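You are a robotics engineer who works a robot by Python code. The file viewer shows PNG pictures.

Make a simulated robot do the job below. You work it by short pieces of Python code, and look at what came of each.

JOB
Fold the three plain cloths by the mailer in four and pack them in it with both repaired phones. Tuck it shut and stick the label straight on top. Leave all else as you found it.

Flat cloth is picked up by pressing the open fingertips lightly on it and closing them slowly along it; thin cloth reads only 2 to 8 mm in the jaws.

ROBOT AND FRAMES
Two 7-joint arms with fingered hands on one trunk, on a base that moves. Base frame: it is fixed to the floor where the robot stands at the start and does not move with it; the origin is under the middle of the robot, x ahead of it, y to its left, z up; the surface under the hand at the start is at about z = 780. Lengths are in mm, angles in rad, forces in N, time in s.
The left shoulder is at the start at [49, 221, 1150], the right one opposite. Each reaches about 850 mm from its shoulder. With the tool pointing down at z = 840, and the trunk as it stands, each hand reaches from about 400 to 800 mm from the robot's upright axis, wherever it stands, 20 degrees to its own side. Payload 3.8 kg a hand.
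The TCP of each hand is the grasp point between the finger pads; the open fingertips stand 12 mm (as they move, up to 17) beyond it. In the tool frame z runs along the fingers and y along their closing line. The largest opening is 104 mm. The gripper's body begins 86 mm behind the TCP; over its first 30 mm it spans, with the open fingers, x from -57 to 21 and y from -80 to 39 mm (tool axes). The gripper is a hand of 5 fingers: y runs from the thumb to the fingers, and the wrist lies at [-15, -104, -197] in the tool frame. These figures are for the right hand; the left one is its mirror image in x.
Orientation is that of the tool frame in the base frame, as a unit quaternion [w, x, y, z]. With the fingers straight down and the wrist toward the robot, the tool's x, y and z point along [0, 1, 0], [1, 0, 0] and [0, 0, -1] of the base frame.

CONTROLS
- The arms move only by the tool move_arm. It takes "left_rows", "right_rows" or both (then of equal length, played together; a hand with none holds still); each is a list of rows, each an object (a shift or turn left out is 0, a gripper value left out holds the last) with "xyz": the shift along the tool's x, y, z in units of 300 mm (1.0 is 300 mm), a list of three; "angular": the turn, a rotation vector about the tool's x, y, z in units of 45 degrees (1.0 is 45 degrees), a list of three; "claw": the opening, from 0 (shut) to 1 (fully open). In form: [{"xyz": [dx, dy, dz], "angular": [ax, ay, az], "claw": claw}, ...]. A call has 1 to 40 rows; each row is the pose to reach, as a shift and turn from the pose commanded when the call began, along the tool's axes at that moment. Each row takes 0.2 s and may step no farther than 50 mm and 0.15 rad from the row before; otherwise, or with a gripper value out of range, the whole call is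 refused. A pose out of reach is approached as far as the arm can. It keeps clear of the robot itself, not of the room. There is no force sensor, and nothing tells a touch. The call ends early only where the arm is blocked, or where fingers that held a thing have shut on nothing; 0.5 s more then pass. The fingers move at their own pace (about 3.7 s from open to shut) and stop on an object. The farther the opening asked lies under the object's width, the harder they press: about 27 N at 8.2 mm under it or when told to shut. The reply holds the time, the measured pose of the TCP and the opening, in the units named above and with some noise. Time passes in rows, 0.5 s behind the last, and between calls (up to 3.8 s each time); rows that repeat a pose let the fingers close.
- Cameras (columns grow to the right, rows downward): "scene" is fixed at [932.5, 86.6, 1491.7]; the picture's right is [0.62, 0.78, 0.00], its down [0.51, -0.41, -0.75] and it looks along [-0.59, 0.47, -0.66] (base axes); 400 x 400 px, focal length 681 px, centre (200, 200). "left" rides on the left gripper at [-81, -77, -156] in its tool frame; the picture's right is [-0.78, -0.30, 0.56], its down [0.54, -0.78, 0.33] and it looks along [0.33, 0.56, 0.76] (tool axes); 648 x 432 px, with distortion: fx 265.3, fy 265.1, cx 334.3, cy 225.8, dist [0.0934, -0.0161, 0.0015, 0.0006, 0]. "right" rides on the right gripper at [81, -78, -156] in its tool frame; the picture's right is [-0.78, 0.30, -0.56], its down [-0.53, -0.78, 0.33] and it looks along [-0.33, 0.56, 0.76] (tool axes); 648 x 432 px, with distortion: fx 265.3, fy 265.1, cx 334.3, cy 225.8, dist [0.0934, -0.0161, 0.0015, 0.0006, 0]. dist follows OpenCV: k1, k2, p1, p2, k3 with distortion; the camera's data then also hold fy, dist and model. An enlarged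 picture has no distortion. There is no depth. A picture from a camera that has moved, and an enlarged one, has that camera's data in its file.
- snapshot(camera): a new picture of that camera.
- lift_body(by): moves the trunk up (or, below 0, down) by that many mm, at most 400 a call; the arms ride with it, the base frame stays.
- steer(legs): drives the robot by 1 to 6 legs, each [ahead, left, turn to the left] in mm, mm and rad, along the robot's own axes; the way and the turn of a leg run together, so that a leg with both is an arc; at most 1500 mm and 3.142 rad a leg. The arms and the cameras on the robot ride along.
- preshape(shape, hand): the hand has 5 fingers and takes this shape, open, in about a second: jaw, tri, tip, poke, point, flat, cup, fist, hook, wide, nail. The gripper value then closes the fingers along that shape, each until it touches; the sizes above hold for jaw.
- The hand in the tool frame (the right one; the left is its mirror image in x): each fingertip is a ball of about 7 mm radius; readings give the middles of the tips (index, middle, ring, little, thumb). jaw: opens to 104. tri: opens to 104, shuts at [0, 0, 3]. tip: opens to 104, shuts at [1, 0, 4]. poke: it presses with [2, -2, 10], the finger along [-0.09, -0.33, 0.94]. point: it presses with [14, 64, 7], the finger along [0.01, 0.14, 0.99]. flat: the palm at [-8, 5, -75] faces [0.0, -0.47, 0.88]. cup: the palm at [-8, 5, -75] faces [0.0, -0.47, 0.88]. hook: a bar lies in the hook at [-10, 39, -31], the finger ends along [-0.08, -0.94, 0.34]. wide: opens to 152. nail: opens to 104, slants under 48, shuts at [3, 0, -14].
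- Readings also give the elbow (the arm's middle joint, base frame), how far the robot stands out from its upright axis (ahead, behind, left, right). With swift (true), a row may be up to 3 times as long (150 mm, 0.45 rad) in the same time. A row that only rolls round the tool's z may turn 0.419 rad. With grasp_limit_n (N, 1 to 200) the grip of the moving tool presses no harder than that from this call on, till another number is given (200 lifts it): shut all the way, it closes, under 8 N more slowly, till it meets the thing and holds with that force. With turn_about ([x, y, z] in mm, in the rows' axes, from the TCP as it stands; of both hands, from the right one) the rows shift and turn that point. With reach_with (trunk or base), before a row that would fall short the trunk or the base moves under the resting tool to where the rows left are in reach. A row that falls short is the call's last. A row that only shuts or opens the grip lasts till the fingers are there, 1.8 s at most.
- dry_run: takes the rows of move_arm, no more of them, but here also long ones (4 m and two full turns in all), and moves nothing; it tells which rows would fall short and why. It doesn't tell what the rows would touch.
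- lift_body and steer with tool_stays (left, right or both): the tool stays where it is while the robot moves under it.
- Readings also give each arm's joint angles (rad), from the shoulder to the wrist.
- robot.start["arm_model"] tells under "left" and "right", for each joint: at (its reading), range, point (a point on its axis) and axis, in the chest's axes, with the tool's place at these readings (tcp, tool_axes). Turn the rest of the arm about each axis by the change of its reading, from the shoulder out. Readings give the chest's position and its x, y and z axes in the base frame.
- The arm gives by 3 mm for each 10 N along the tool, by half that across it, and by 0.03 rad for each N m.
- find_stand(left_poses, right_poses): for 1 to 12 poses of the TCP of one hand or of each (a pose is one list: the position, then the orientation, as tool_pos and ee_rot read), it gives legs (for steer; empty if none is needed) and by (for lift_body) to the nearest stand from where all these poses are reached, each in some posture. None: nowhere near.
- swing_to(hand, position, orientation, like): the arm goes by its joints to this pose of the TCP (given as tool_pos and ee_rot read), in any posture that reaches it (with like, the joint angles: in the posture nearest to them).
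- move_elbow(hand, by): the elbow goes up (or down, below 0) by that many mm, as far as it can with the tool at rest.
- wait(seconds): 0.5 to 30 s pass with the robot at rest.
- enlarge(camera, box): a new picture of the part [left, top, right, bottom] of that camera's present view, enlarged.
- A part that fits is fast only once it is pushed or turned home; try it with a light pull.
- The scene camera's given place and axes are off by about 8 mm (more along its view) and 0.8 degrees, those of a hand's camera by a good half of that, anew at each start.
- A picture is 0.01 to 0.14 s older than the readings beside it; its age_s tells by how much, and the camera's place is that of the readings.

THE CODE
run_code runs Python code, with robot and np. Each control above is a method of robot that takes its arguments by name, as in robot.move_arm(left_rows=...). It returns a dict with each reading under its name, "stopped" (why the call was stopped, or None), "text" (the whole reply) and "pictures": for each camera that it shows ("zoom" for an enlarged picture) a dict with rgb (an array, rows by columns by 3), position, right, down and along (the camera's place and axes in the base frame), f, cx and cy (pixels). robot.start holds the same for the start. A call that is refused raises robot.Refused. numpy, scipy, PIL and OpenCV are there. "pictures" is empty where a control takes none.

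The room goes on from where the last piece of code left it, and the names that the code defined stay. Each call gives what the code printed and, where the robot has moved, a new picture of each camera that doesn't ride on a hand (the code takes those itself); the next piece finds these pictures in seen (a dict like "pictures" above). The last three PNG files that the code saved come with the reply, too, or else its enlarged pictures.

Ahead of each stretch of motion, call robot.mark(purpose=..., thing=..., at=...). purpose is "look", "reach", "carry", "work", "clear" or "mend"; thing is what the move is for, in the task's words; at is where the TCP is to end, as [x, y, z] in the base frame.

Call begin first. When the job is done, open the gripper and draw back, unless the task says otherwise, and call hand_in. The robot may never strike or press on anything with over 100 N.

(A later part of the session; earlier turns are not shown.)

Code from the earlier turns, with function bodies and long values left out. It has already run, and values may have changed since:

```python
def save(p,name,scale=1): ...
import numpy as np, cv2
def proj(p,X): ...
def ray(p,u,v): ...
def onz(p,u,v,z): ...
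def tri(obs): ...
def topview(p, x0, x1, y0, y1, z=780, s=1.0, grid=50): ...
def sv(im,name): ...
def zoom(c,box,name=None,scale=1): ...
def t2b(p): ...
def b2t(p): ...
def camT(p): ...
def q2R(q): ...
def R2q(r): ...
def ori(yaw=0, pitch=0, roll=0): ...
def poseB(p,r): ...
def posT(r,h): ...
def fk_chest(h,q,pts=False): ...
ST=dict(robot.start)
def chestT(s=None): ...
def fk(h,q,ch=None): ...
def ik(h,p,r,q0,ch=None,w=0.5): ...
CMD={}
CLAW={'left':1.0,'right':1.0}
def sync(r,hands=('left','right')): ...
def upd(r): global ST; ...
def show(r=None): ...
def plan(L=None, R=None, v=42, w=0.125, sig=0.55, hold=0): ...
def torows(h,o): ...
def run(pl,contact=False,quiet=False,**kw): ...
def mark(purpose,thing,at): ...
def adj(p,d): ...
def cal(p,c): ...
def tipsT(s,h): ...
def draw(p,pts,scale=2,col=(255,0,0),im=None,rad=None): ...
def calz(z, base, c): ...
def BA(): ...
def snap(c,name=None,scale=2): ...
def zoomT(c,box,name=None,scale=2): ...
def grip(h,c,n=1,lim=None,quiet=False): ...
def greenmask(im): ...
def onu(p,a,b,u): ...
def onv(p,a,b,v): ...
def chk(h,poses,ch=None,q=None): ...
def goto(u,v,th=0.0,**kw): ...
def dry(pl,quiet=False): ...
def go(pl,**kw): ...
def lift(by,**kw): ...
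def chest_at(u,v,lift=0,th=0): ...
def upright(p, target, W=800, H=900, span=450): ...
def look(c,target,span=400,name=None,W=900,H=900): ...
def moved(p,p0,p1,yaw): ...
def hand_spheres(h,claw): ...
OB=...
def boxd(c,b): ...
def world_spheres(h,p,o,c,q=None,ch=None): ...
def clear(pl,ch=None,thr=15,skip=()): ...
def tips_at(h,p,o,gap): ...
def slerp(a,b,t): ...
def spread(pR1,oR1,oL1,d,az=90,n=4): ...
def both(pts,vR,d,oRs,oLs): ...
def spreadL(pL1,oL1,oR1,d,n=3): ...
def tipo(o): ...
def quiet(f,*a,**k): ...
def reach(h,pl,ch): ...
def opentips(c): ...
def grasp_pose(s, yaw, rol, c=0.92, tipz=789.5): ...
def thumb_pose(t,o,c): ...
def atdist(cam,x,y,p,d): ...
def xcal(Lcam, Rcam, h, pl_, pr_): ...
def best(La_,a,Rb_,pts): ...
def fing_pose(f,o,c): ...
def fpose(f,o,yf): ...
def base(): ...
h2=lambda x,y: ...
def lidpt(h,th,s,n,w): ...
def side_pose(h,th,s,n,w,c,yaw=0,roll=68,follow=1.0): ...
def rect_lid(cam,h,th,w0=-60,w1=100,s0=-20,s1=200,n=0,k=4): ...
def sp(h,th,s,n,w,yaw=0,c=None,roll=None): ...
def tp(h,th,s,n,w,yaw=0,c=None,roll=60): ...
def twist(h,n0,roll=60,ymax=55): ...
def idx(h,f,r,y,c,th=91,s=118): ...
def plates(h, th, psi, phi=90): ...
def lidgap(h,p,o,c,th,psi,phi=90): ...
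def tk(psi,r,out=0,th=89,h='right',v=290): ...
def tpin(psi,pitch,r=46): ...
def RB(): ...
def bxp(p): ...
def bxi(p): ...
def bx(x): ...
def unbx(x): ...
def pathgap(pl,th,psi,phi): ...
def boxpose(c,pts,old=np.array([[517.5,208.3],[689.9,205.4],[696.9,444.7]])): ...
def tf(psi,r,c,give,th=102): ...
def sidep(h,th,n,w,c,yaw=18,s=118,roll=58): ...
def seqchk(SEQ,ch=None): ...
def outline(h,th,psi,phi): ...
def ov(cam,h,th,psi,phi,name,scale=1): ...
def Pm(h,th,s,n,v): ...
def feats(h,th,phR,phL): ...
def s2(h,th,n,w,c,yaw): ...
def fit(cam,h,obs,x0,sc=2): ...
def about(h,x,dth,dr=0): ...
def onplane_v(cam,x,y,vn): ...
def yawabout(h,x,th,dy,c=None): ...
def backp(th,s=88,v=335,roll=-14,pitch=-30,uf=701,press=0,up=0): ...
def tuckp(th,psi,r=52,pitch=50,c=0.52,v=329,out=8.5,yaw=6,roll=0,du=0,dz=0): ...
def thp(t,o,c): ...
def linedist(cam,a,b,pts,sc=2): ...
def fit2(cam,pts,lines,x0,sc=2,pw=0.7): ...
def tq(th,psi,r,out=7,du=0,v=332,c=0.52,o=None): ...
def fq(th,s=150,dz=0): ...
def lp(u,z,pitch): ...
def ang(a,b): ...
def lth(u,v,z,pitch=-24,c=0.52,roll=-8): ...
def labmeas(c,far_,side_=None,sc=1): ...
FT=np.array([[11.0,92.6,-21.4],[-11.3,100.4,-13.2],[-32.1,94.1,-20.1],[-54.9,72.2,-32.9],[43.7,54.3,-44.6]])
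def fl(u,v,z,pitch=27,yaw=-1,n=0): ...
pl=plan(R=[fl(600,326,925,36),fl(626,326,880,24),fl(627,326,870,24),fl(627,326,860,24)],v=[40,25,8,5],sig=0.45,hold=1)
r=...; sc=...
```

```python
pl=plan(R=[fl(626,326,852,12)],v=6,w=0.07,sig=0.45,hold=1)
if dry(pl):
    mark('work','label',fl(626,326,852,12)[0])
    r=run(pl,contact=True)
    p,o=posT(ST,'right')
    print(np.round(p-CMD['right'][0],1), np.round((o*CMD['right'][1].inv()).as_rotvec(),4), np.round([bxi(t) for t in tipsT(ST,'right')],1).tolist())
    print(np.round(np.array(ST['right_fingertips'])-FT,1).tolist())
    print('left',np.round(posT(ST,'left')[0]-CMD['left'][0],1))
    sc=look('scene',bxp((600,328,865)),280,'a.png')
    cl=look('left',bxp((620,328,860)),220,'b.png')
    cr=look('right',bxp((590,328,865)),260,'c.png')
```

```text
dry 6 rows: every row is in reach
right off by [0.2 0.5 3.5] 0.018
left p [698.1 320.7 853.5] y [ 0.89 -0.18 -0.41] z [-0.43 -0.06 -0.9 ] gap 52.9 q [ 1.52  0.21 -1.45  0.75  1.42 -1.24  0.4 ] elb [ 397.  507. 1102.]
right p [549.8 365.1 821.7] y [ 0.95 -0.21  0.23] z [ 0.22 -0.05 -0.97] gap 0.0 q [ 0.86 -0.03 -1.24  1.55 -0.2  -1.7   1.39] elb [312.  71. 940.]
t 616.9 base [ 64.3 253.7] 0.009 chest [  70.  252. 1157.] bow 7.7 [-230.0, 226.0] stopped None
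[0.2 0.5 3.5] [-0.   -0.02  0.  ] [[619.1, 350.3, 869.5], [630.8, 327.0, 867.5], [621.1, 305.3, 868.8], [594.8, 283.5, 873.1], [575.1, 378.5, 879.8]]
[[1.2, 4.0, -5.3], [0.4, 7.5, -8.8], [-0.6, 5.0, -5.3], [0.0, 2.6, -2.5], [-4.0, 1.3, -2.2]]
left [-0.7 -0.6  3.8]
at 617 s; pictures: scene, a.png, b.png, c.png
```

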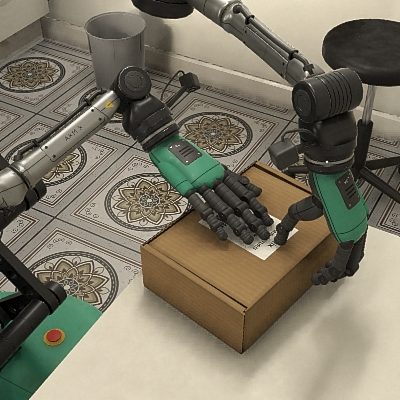

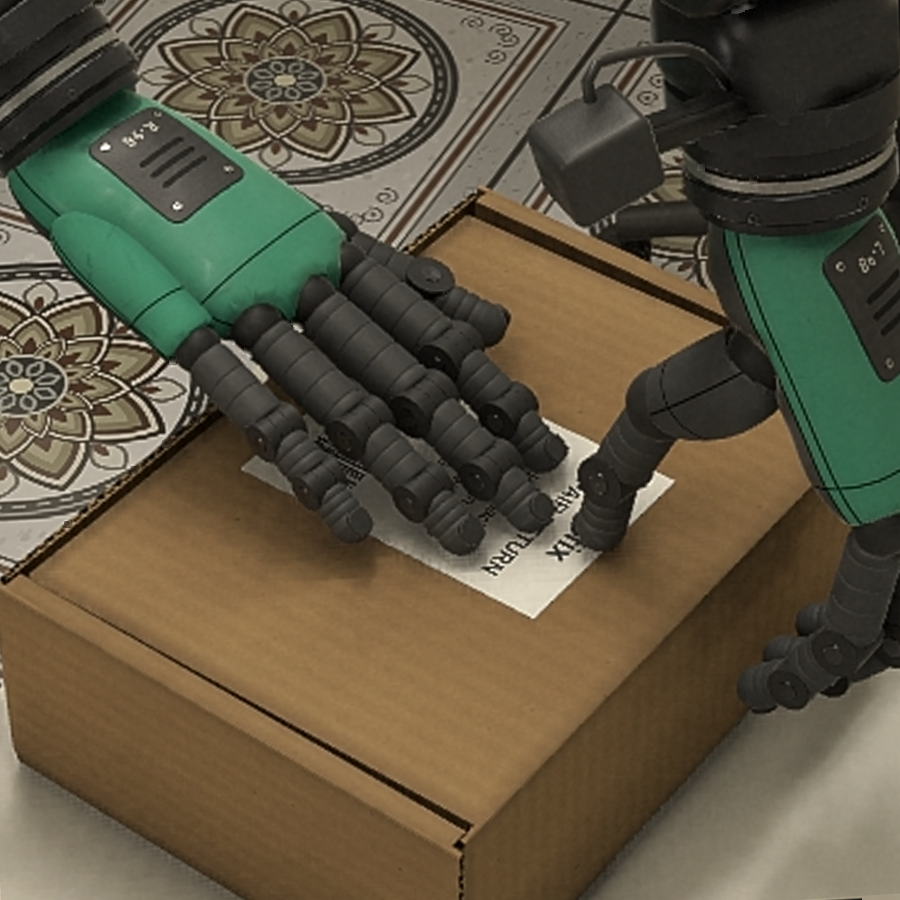

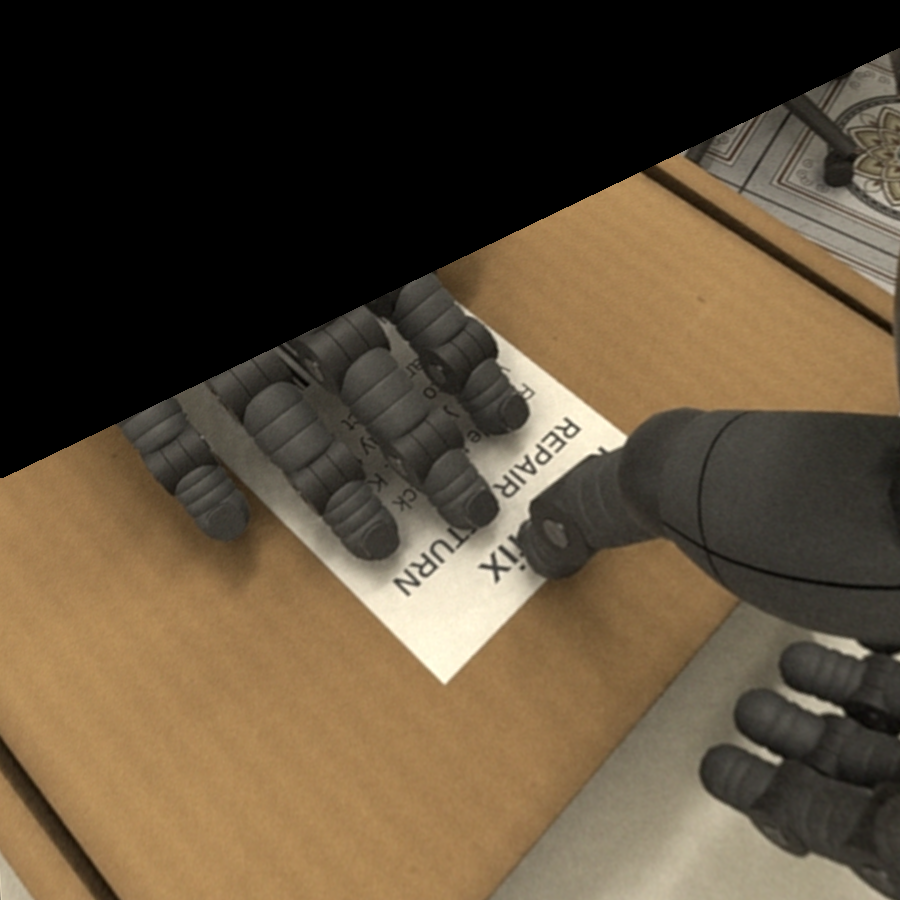

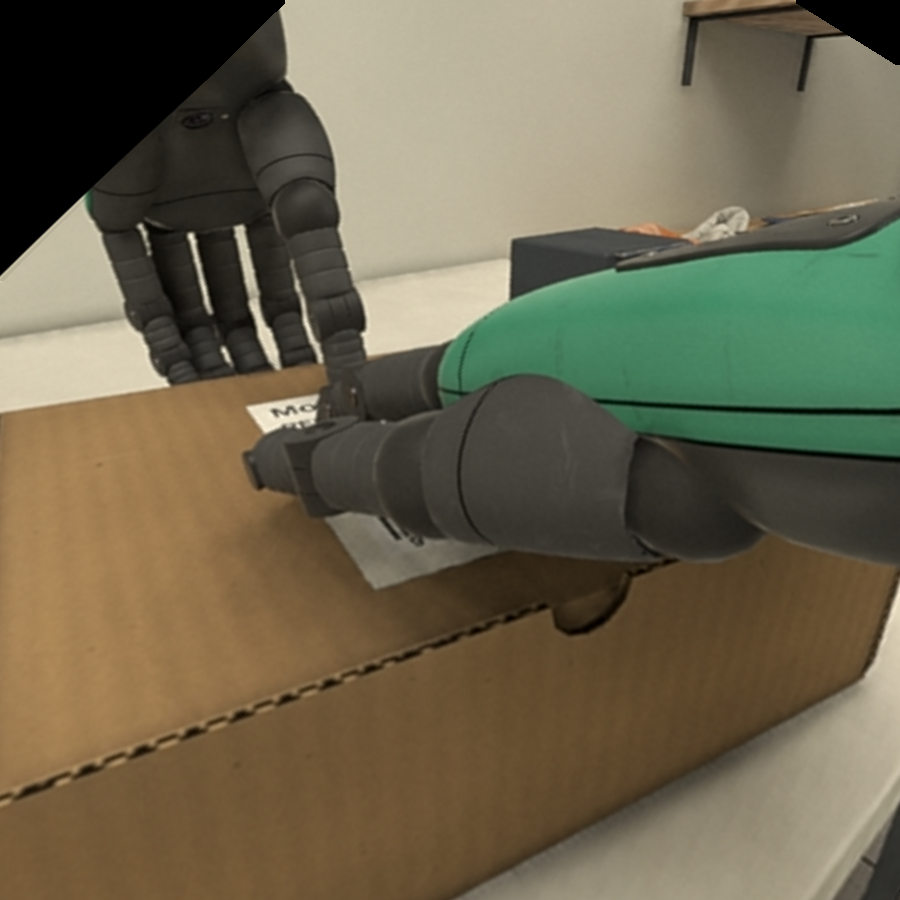

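```python
def labpos():
    s=look('scene',bxp((600,328,865)),280,'a.png'); return s
pl=plan(R=[fl(612,326,852,12)],v=5,sig=0.45)
mark('work','label',fl(612,326,852,12)[0])
r=run(pl,contact=True)
p,o=posT(ST,'right')
print(np.round(p-CMD['right'][0],1), np.round([bxi(t) for t in tipsT(ST,'right')],1).tolist())
print('left',np.round(posT(ST,'left')[0]-CMD['left'][0],1))
sc=labpos(); cl=look('left',bxp((620,328,860)),220,'b.png')
```

```text
right off by [ 2.3 -0.4  4.3] 0.021
left p [698.3 320.6 853. ] y [ 0.89 -0.18 -0.41] z [-0.43 -0.06 -0.9 ] gap 52.9 q [ 1.52  0.21 -1.45  0.75  1.42 -1.24  0.4 ] elb [ 397.  507. 1102.]
right p [538.2 367.  822.5] y [ 0.95 -0.21  0.23] z [ 0.22 -0.05 -0.97] gap 0.0 q [ 0.86 -0.03 -1.27  1.58 -0.2  -1.73  1.41] elb [311.  70. 939.]
t 618.3 base [ 64.3 253.7] 0.009 chest [  70.  252. 1157.] bow 7.7 [-230.0, 226.0] stopped None
[ 2.3 -0.4  4.3] [[606.5, 349.6, 868.6], [618.0, 327.6, 867.2], [608.0, 304.4, 868.7], [583.0, 283.1, 874.1], [563.2, 378.1, 880.7]]
left [-0.4 -0.7  3.3]
at 618 s; pictures: scene, a.png, b.png
```

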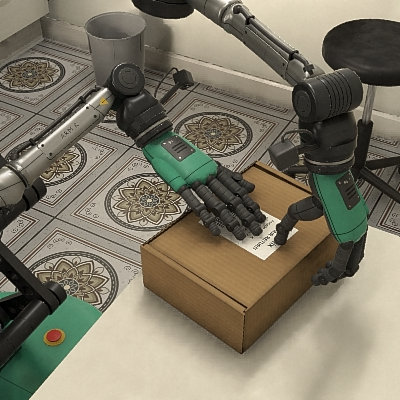

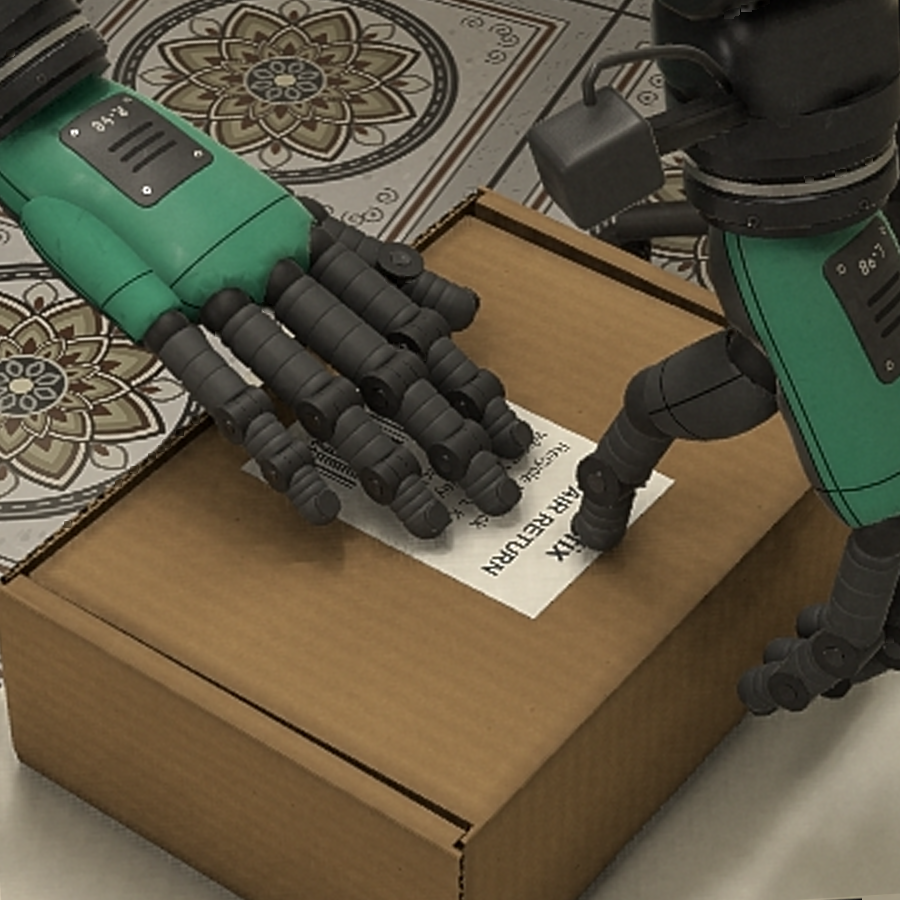

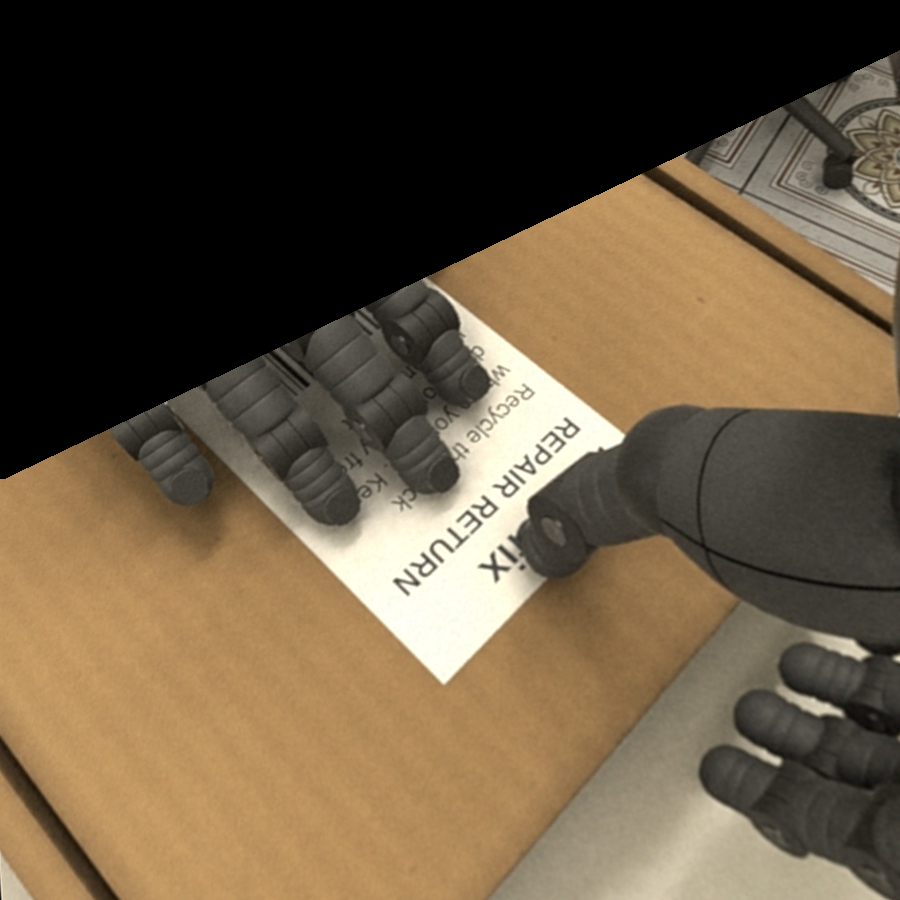

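```python
pl=plan(R=[fl(549,326,851,11)],v=9,sig=0.45)
mark('work','label',fl(549,326,851,11)[0])
r=run(pl,contact=True,quiet=True)
p,o=posT(ST,'right')
print(np.round(p-CMD['right'][0],1), np.round([bxi(t) for t in tipsT(ST,'right')],1).tolist())
print('left',np.round(posT(ST,'left')[0]-CMD['left'][0],1))
sc=labpos(); cl=look('left',bxp((620,328,860)),220,'b.png')
```

```text
right off by [ 2.5 -0.6  4.3] 0.023
[ 2.5 -0.6  4.3] [[544.3, 349.3, 866.7], [554.5, 326.5, 863.5], [545.4, 304.3, 867.9], [520.5, 283.0, 873.7], [500.7, 377.9, 880.9]]
left [-0.5 -0.6  3.4]
at 621 s; pictures: scene, a.png, b.png
```

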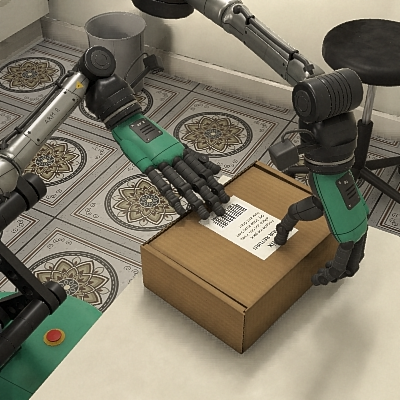

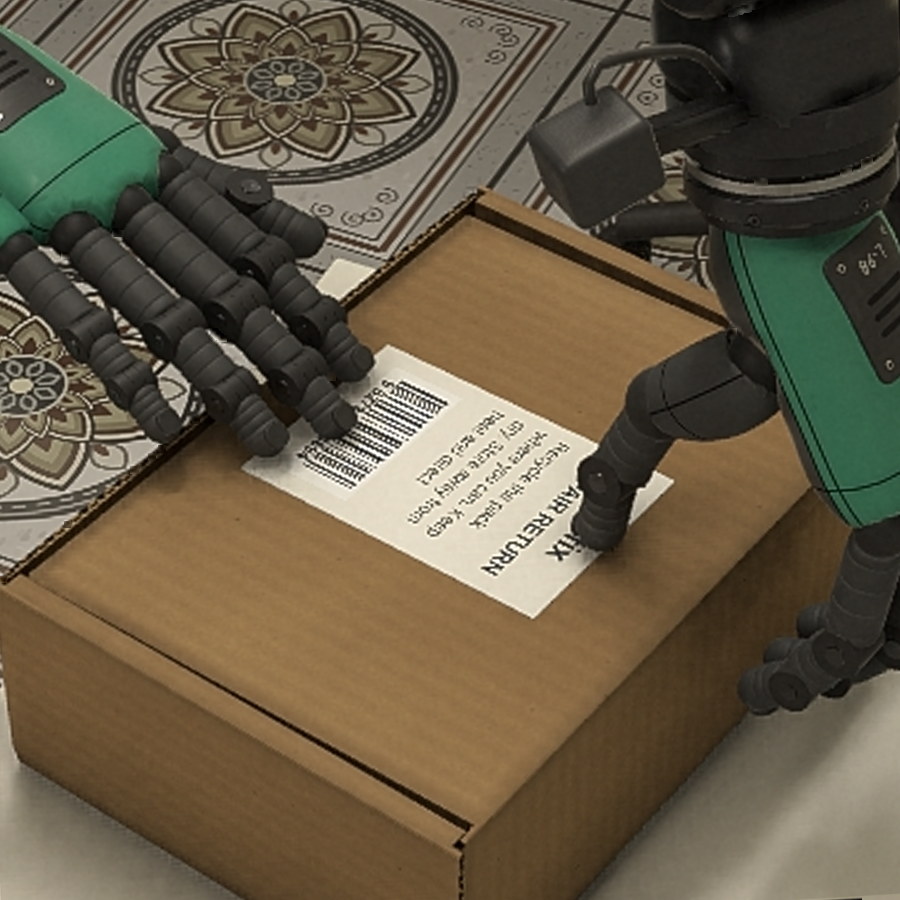

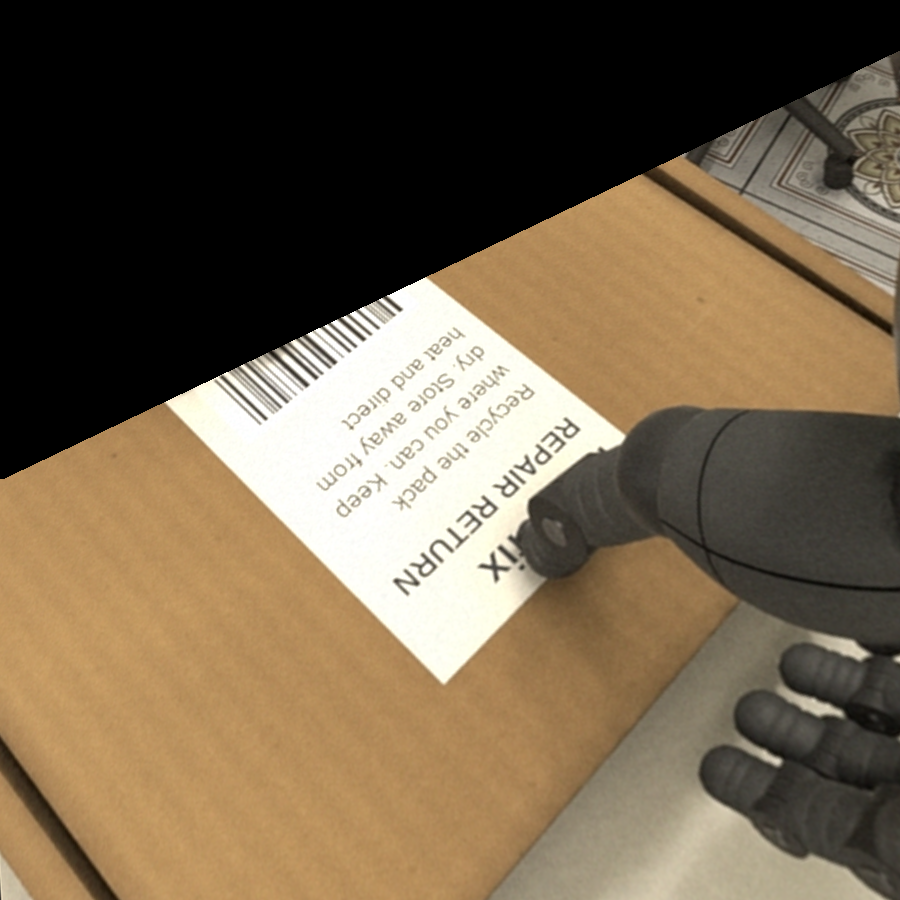

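```python
pl=plan(L=[lth(653,330,882),lth(650,400,882),lth(650,404,871),lth(650,404,861)],
        R=[fl(552,327,880,11),fl(605,331,884,11),fl(655,335,882,11),fl(662,336,868,11)],v=[14,26,22,6],sig=0.45)
ok=dry(pl)
# gap between the flat right hand's fingers and the left hand
q=np.array(ST['left_joint angles']); g=[]
for (pL,oL,cL),(pR,oR,_) in zip(pl['left'],pl['right']):
    q=ik('left',pL,oL,q,None)[0]; C,Rr=world_spheres('left',pL,oL,cL,q,None)
    T=pR+oR.apply(np.vstack([FT,FT*0.5+np.array([-8,5,-85])*0.5]))
    g.append(round((np.linalg.norm(C[:,None]-T[None],axis=2)-Rr[:,None]-10).min()))
print(g)
if ok and min(g)>8:
    mark('work','label',fl(662,336,868,11)[0])
    r=run(pl,contact=True,quiet=True)
    pl=plan(R=[fl(662,336,850.5,11),fl(550,337,850,11)],v=[8,12],sig=0.4)
    mark('work','label',fl(550,337,850,11)[0])
    r=run(pl,contact=True,quiet=True)
    p,o=posT(ST,'right')
    print(np.round(p-CMD['right'][0],1), np.round([bxi(t) for t in tipsT(ST,'right')],1).tolist())
    print('left',np.round(posT(ST,'left')[0]-CMD['left'][0],1))
    sc=labpos(); cl=look('left',bxp((620,328,860)),220,'b.png')
```

```text
dry 12 rows: every row is in reach
[84, 83, 78, 66, 57, 49, 39, 32, 29, 29, 27, 26]
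left off by [ 0.1 -0.   3.2] 0.005
right off by [ 1.7 -0.6  3.8] 0.027
[ 1.7 -0.6  3.8] [[543.6, 360.4, 865.3], [554.8, 338.0, 863.9], [545.9, 315.3, 865.3], [520.5, 293.8, 872.5], [500.7, 388.8, 879.5]]
left [0.1 0.5 3.5]
at 627 s; pictures: scene, a.png, b.png
```

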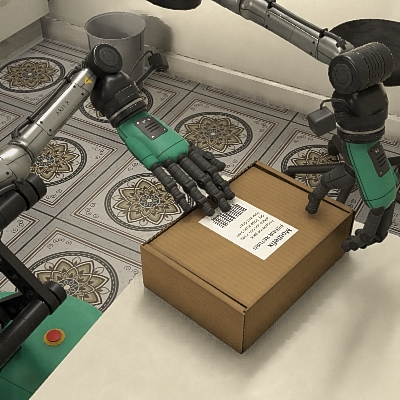

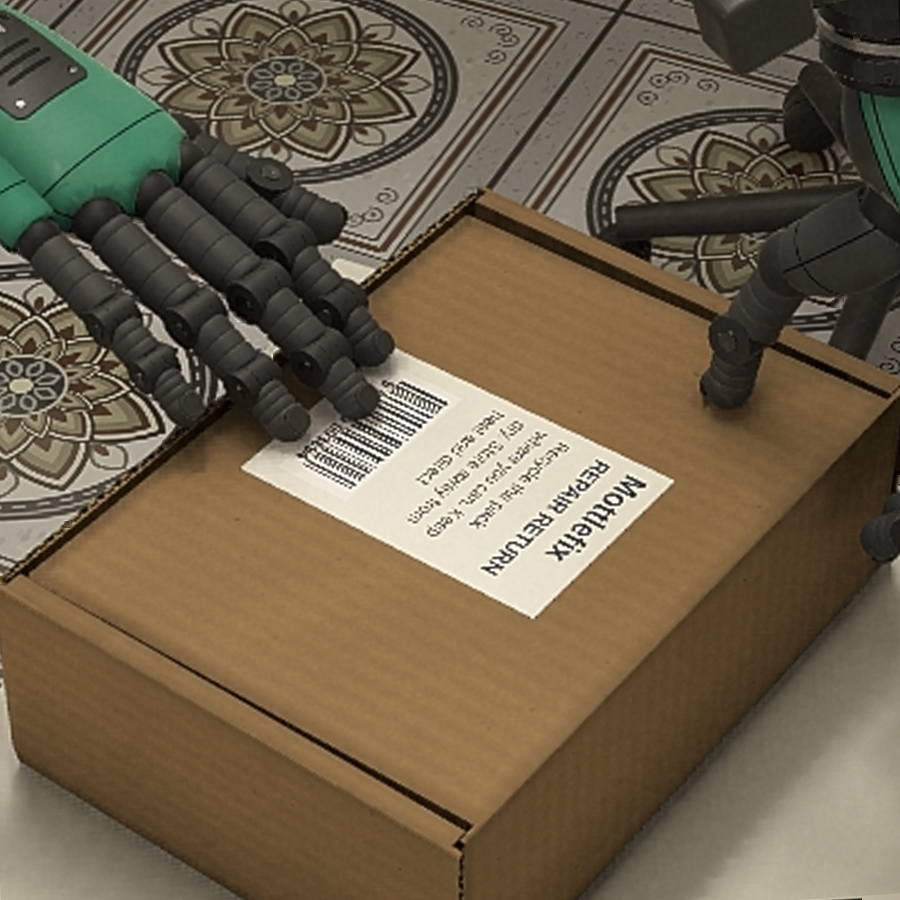

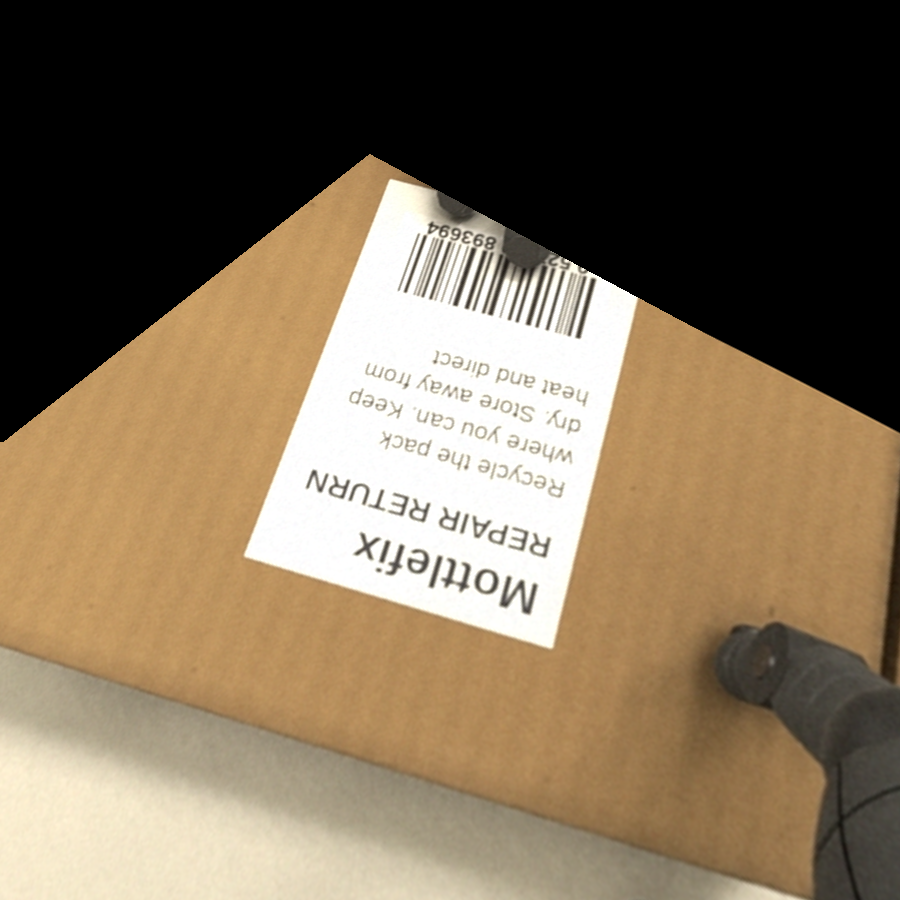

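```python
pl=plan(R=[fl(553,335,878,11),fl(655,316,881,11),fl(661,314,868,11),fl(661,314,850.5,11),fl(550,315.5,850,11)],v=[14,28,7,8,12],sig=0.42)
if dry(pl):
    mark('work','label',fl(550,315.5,850,11)[0])
    r=run(pl,contact=True,quiet=True)
    p,o=posT(ST,'right')
    print(np.round(p-CMD['right'][0],1), np.round([bxi(t) for t in tipsT(ST,'right')],1).tolist())
    print('left',np.round(posT(ST,'left')[0]-CMD['left'][0],1))
    sc=labpos(); cl=look('left',bxp((620,328,860)),220,'b.png')
    cr=look('right',bxp((590,328,865)),260,'c.png')
print(OB)
for h in('left','right'):
    p,o=posT(robot.start,h) if h+'_tool_pos' in robot.start else (None,None); print(h,p)
```

```text
dry 21 rows: every row is in reach
right off by [ 2.3 -1.3  3.5] 0.023
[ 2.3 -1.3  3.5] [[545.8, 337.4, 864.6], [556.3, 314.9, 865.2], [546.7, 293.0, 864.6], [521.2, 271.6, 872.0], [501.7, 366.6, 878.9]]
left [-0.2  0.2  3.3]
{'printer': ([808, -128, 780], [917, -5, 857]), 'wall': ([1168, -900, 0], [1300, 900, 2000]), 'shirts': ([490, -650, 700], [850, -255, 810])}
left [541.12 239.5  923.9 ]
right [ 467.44 -125.91  943.  ]
at 632 s; pictures: scene, a.png, b.png, c.png
```

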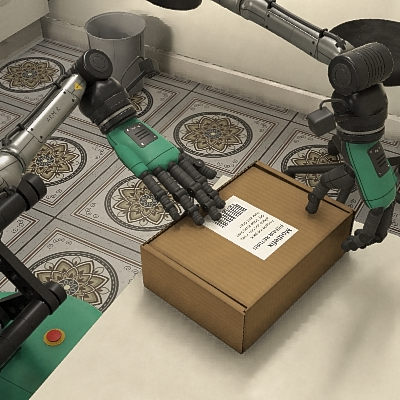

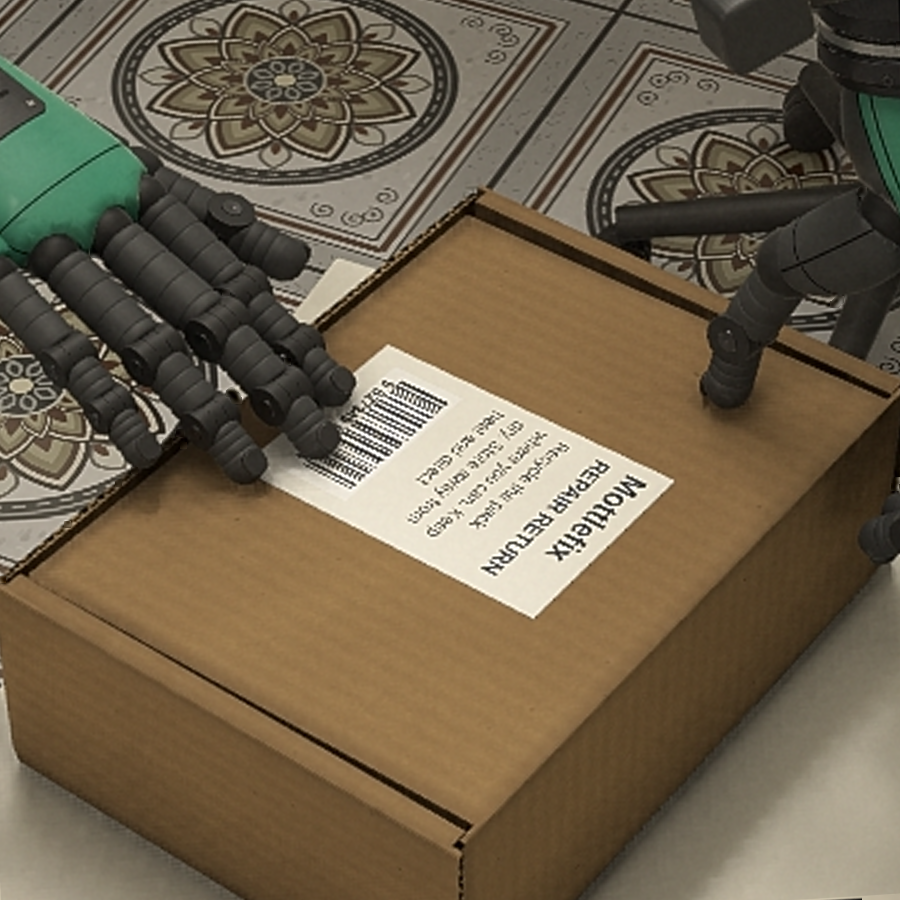

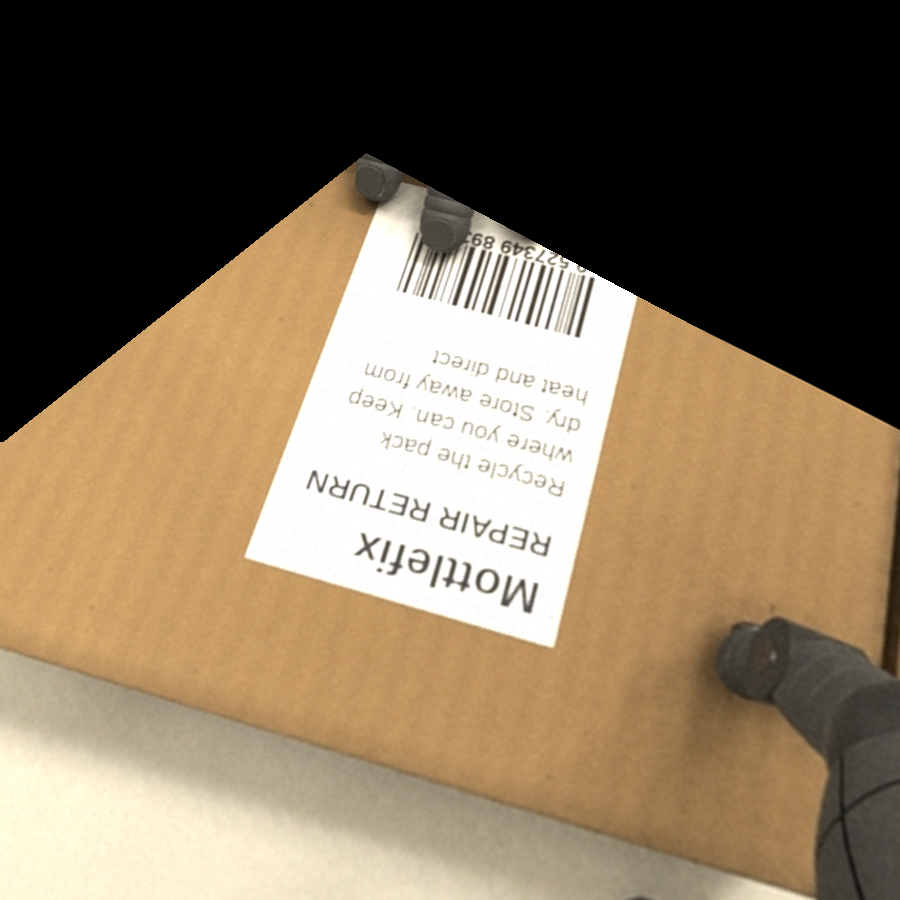

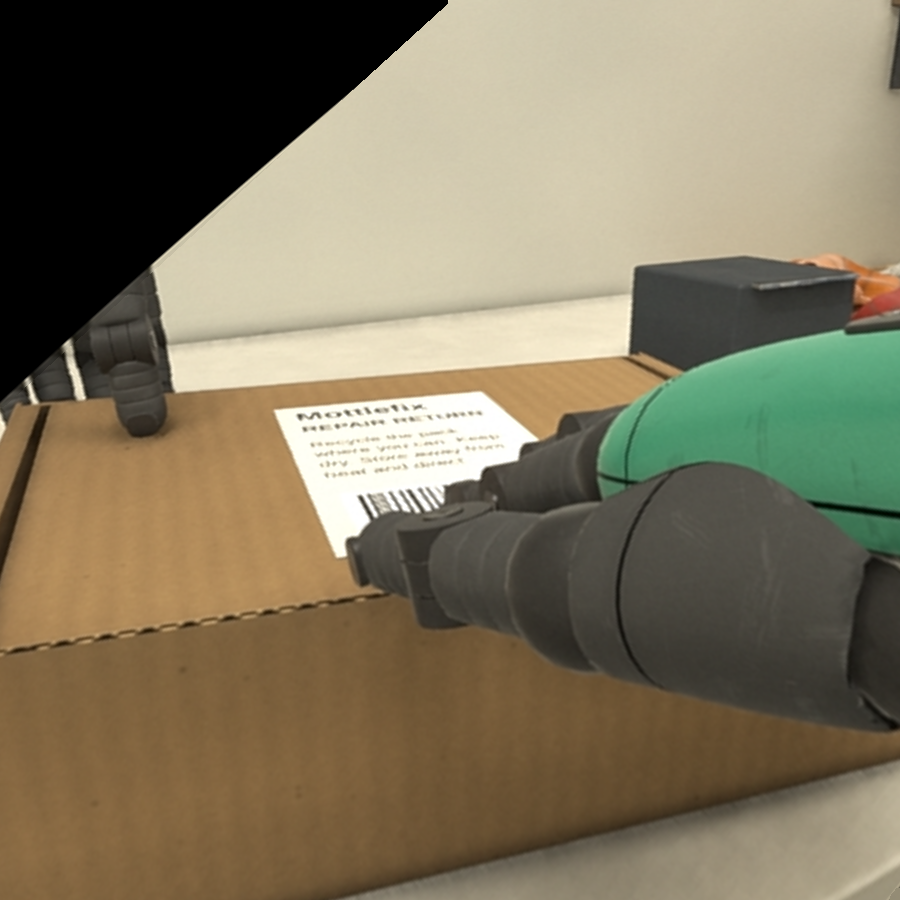

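```python
pl=plan(L=[lth(651,404,885),lth(650,410,935,c=0.65),((590,500,1000),ori(0,-8,0),1.0,7)],
        R=[fl(550,315,882,11),fl(535,290,935,11),((430,150,960),ori(0,11,0),1.0)],v=[14,28,36],sig=0.5)
clear(pl,thr=40); ok=dry(pl)
pathgap({'left':pl['left']},0,90,90)
if ok:
    mark('clear','mailer',(430,150,960))
    r=run(pl)
    sc=look('scene',bxp((600,328,840)),360,'a.png')
    cl=look('left',bxp((604,328,860)),330,'b.png')
    cr=look('right',bxp((590,328,840)),360,'c.png')
```

```text
clearance (mm,row,sphere): {'hands': (26, 4, (28, 26))}
dry 13 rows: right hand would fall short: row 11, 12, 13 (row 11: joint 4 at its end (1 is at the shoulder); short by 21.0 mm and 0.017 rad; the last pose is in reach with the trunk moved by 100.0 mm; with reach_with the robot looks for a place from which the rows are in reach)
left {'panel': (-5, 0, 16), 'dL': (20, 1, 8), 'wallL': (14, 0, 8), 'wallB': (9, 0, 4)}
at 632 s; pictures: scene
```

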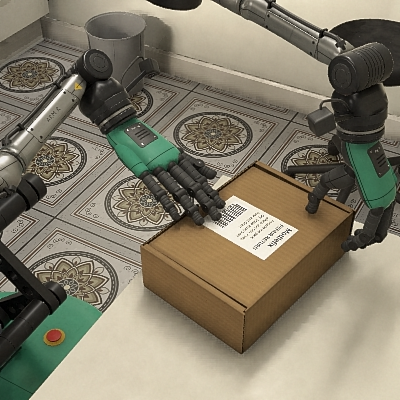

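```python
pl=plan(L=[lth(651,404,885),lth(650,415,935,c=0.65),((590,510,1000),ori(0,-8,0),1.0,7)],
        R=[fl(550,313,882,11),fl(548,275,930,11),((500,110,925),ori(0,11,0),1.0)],v=[14,28,36],sig=0.5)
clear(pl,thr=40); ok=dry(pl)
if ok:
    mark('clear','mailer',(500,110,925))
    r=run(pl)
    sc=look('scene',bxp((600,328,840)),360,'a.png')
    cl=look('left',bxp((604,328,860)),330,'b.png')
    cr=look('right',bxp((590,328,840)),360,'c.png')
```

```text
clearance (mm,row,sphere): {'hands': (35, 2, (28, 26))}
dry 13 rows: every row is in reach
left p [ 591.   509.9 1000.2] y [ 0.99  0.   -0.14] z [-0.14  0.   -0.99] gap 97.7 q [ 1.69  1.12 -1.38  1.89  1.26 -1.36  0.77] elb [ 258.  726. 1155.]
right p [500.7 109.4 925.8] y [ 0.98 -0.    0.19] z [ 0.19  0.   -0.98] gap 0.0 q [ 1.3   1.12 -1.38  2.47  0.51 -1.42  1.39] elb [ 256. -218. 1098.]
t 635.3 base [ 64.3 253.7] 0.009 chest [  72.  252. 1158.] bow 7.8 [-230.0, 226.0] stopped None
at 638 s; pictures: scene, a.png, b.png, c.png
```

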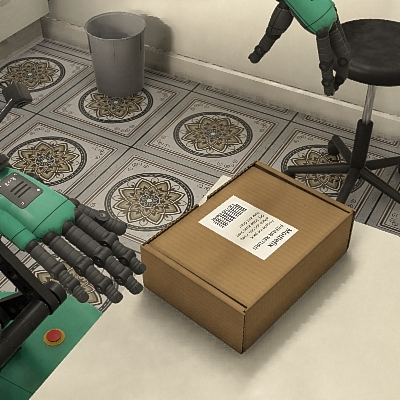

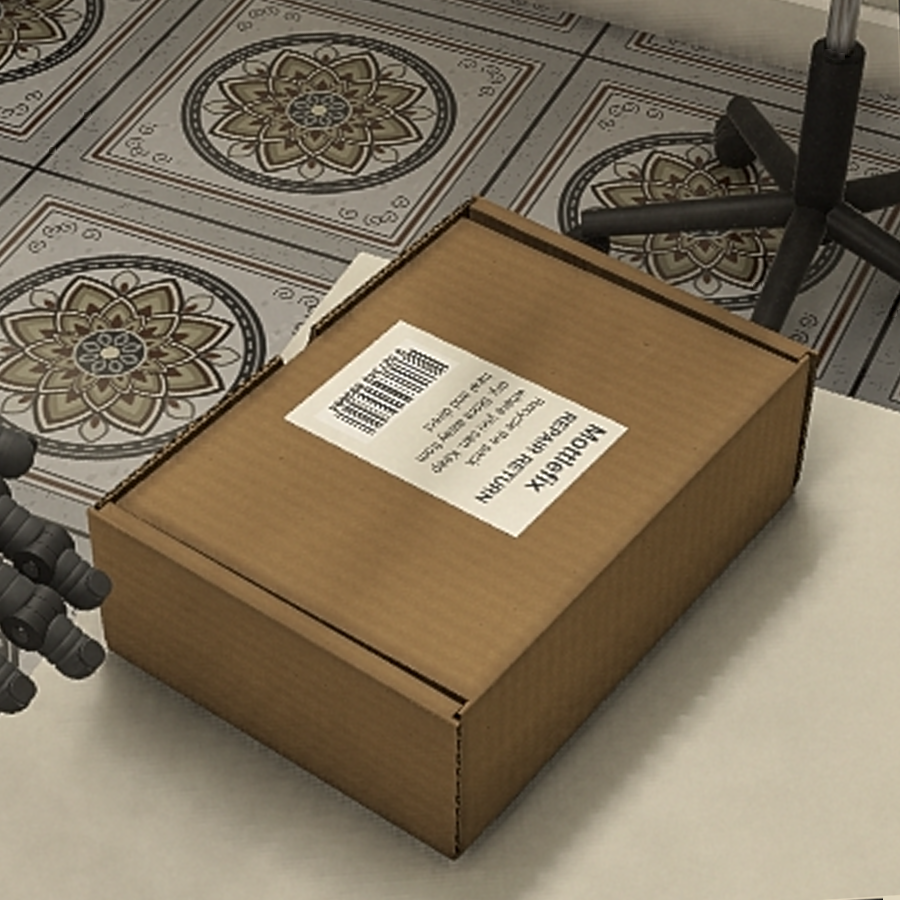

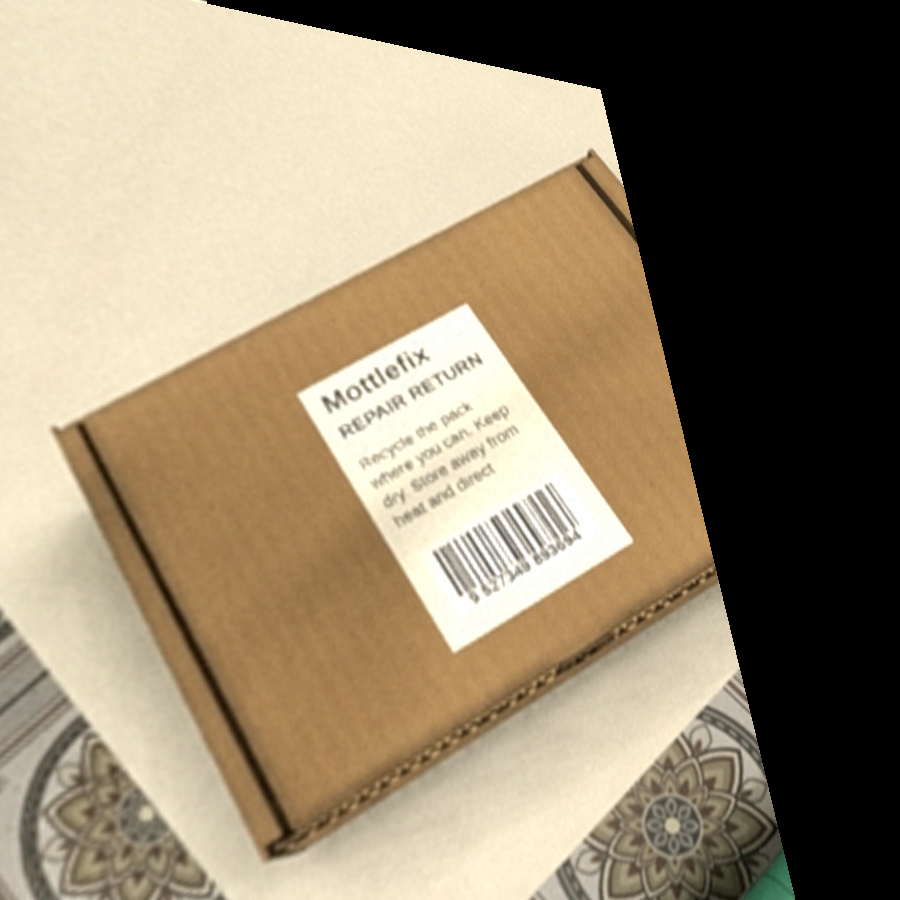

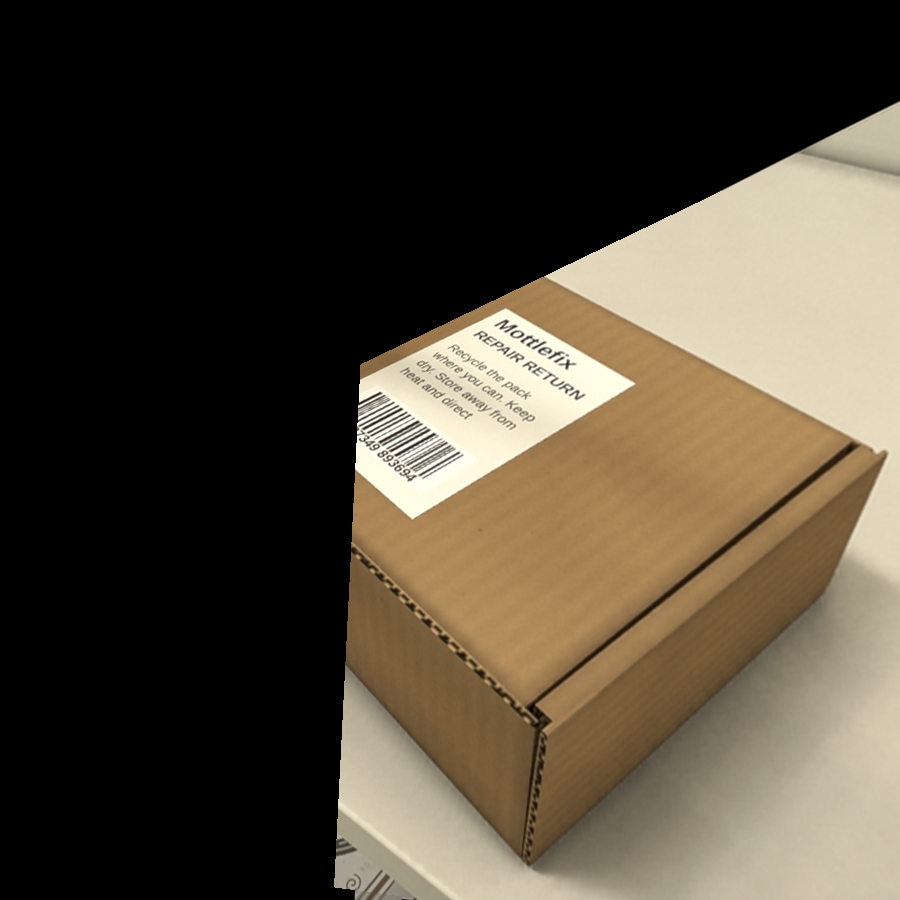

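```python
labmeas(cl,[(467,304),(298,392)],[(455,652),(298,392)])
labmeas(cl,[(578,165),(80,424)])
print('label corners',np.round([bxi(onz(cl,x,y,858)) for x,y in [(467,304),(298,392),(455,652),(633,542)]],1).tolist())
mark('clear','mailer',(500,110,925))
r=robot.preshape(shape='jaw',hand='right'); upd(r)
print(r['right_finger_gap'],r['left_finger_gap'],r['stopped'])
from PIL import Image
a=robot.start['pictures']['scene']['rgb']; b=robot.snapshot(camera='scene')['pictures']['scene']['rgb']
Image.fromarray(np.hstack([a,b])).resize((1600,800),Image.LANCZOS).save('a.png')
_=snap('right','b.png'); _=snap('left','c.png')
```

```text
far 88.0 [[653.0, 288.4, 858.0], [655.7, 363.1, 858.0]] side -1.5
far 88.9 [[684.0, 212.3, 858.0], [688.3, 438.0, 858.0]] side 
label corners [[653.0, 288.4, 858.0], [655.7, 363.1, 858.0], [541.8, 366.1, 858.0], [540.0, 292.0, 858.0]]
96.9 97.7 None
at 640 s; pictures: scene, a.png, b.png, c.png
```

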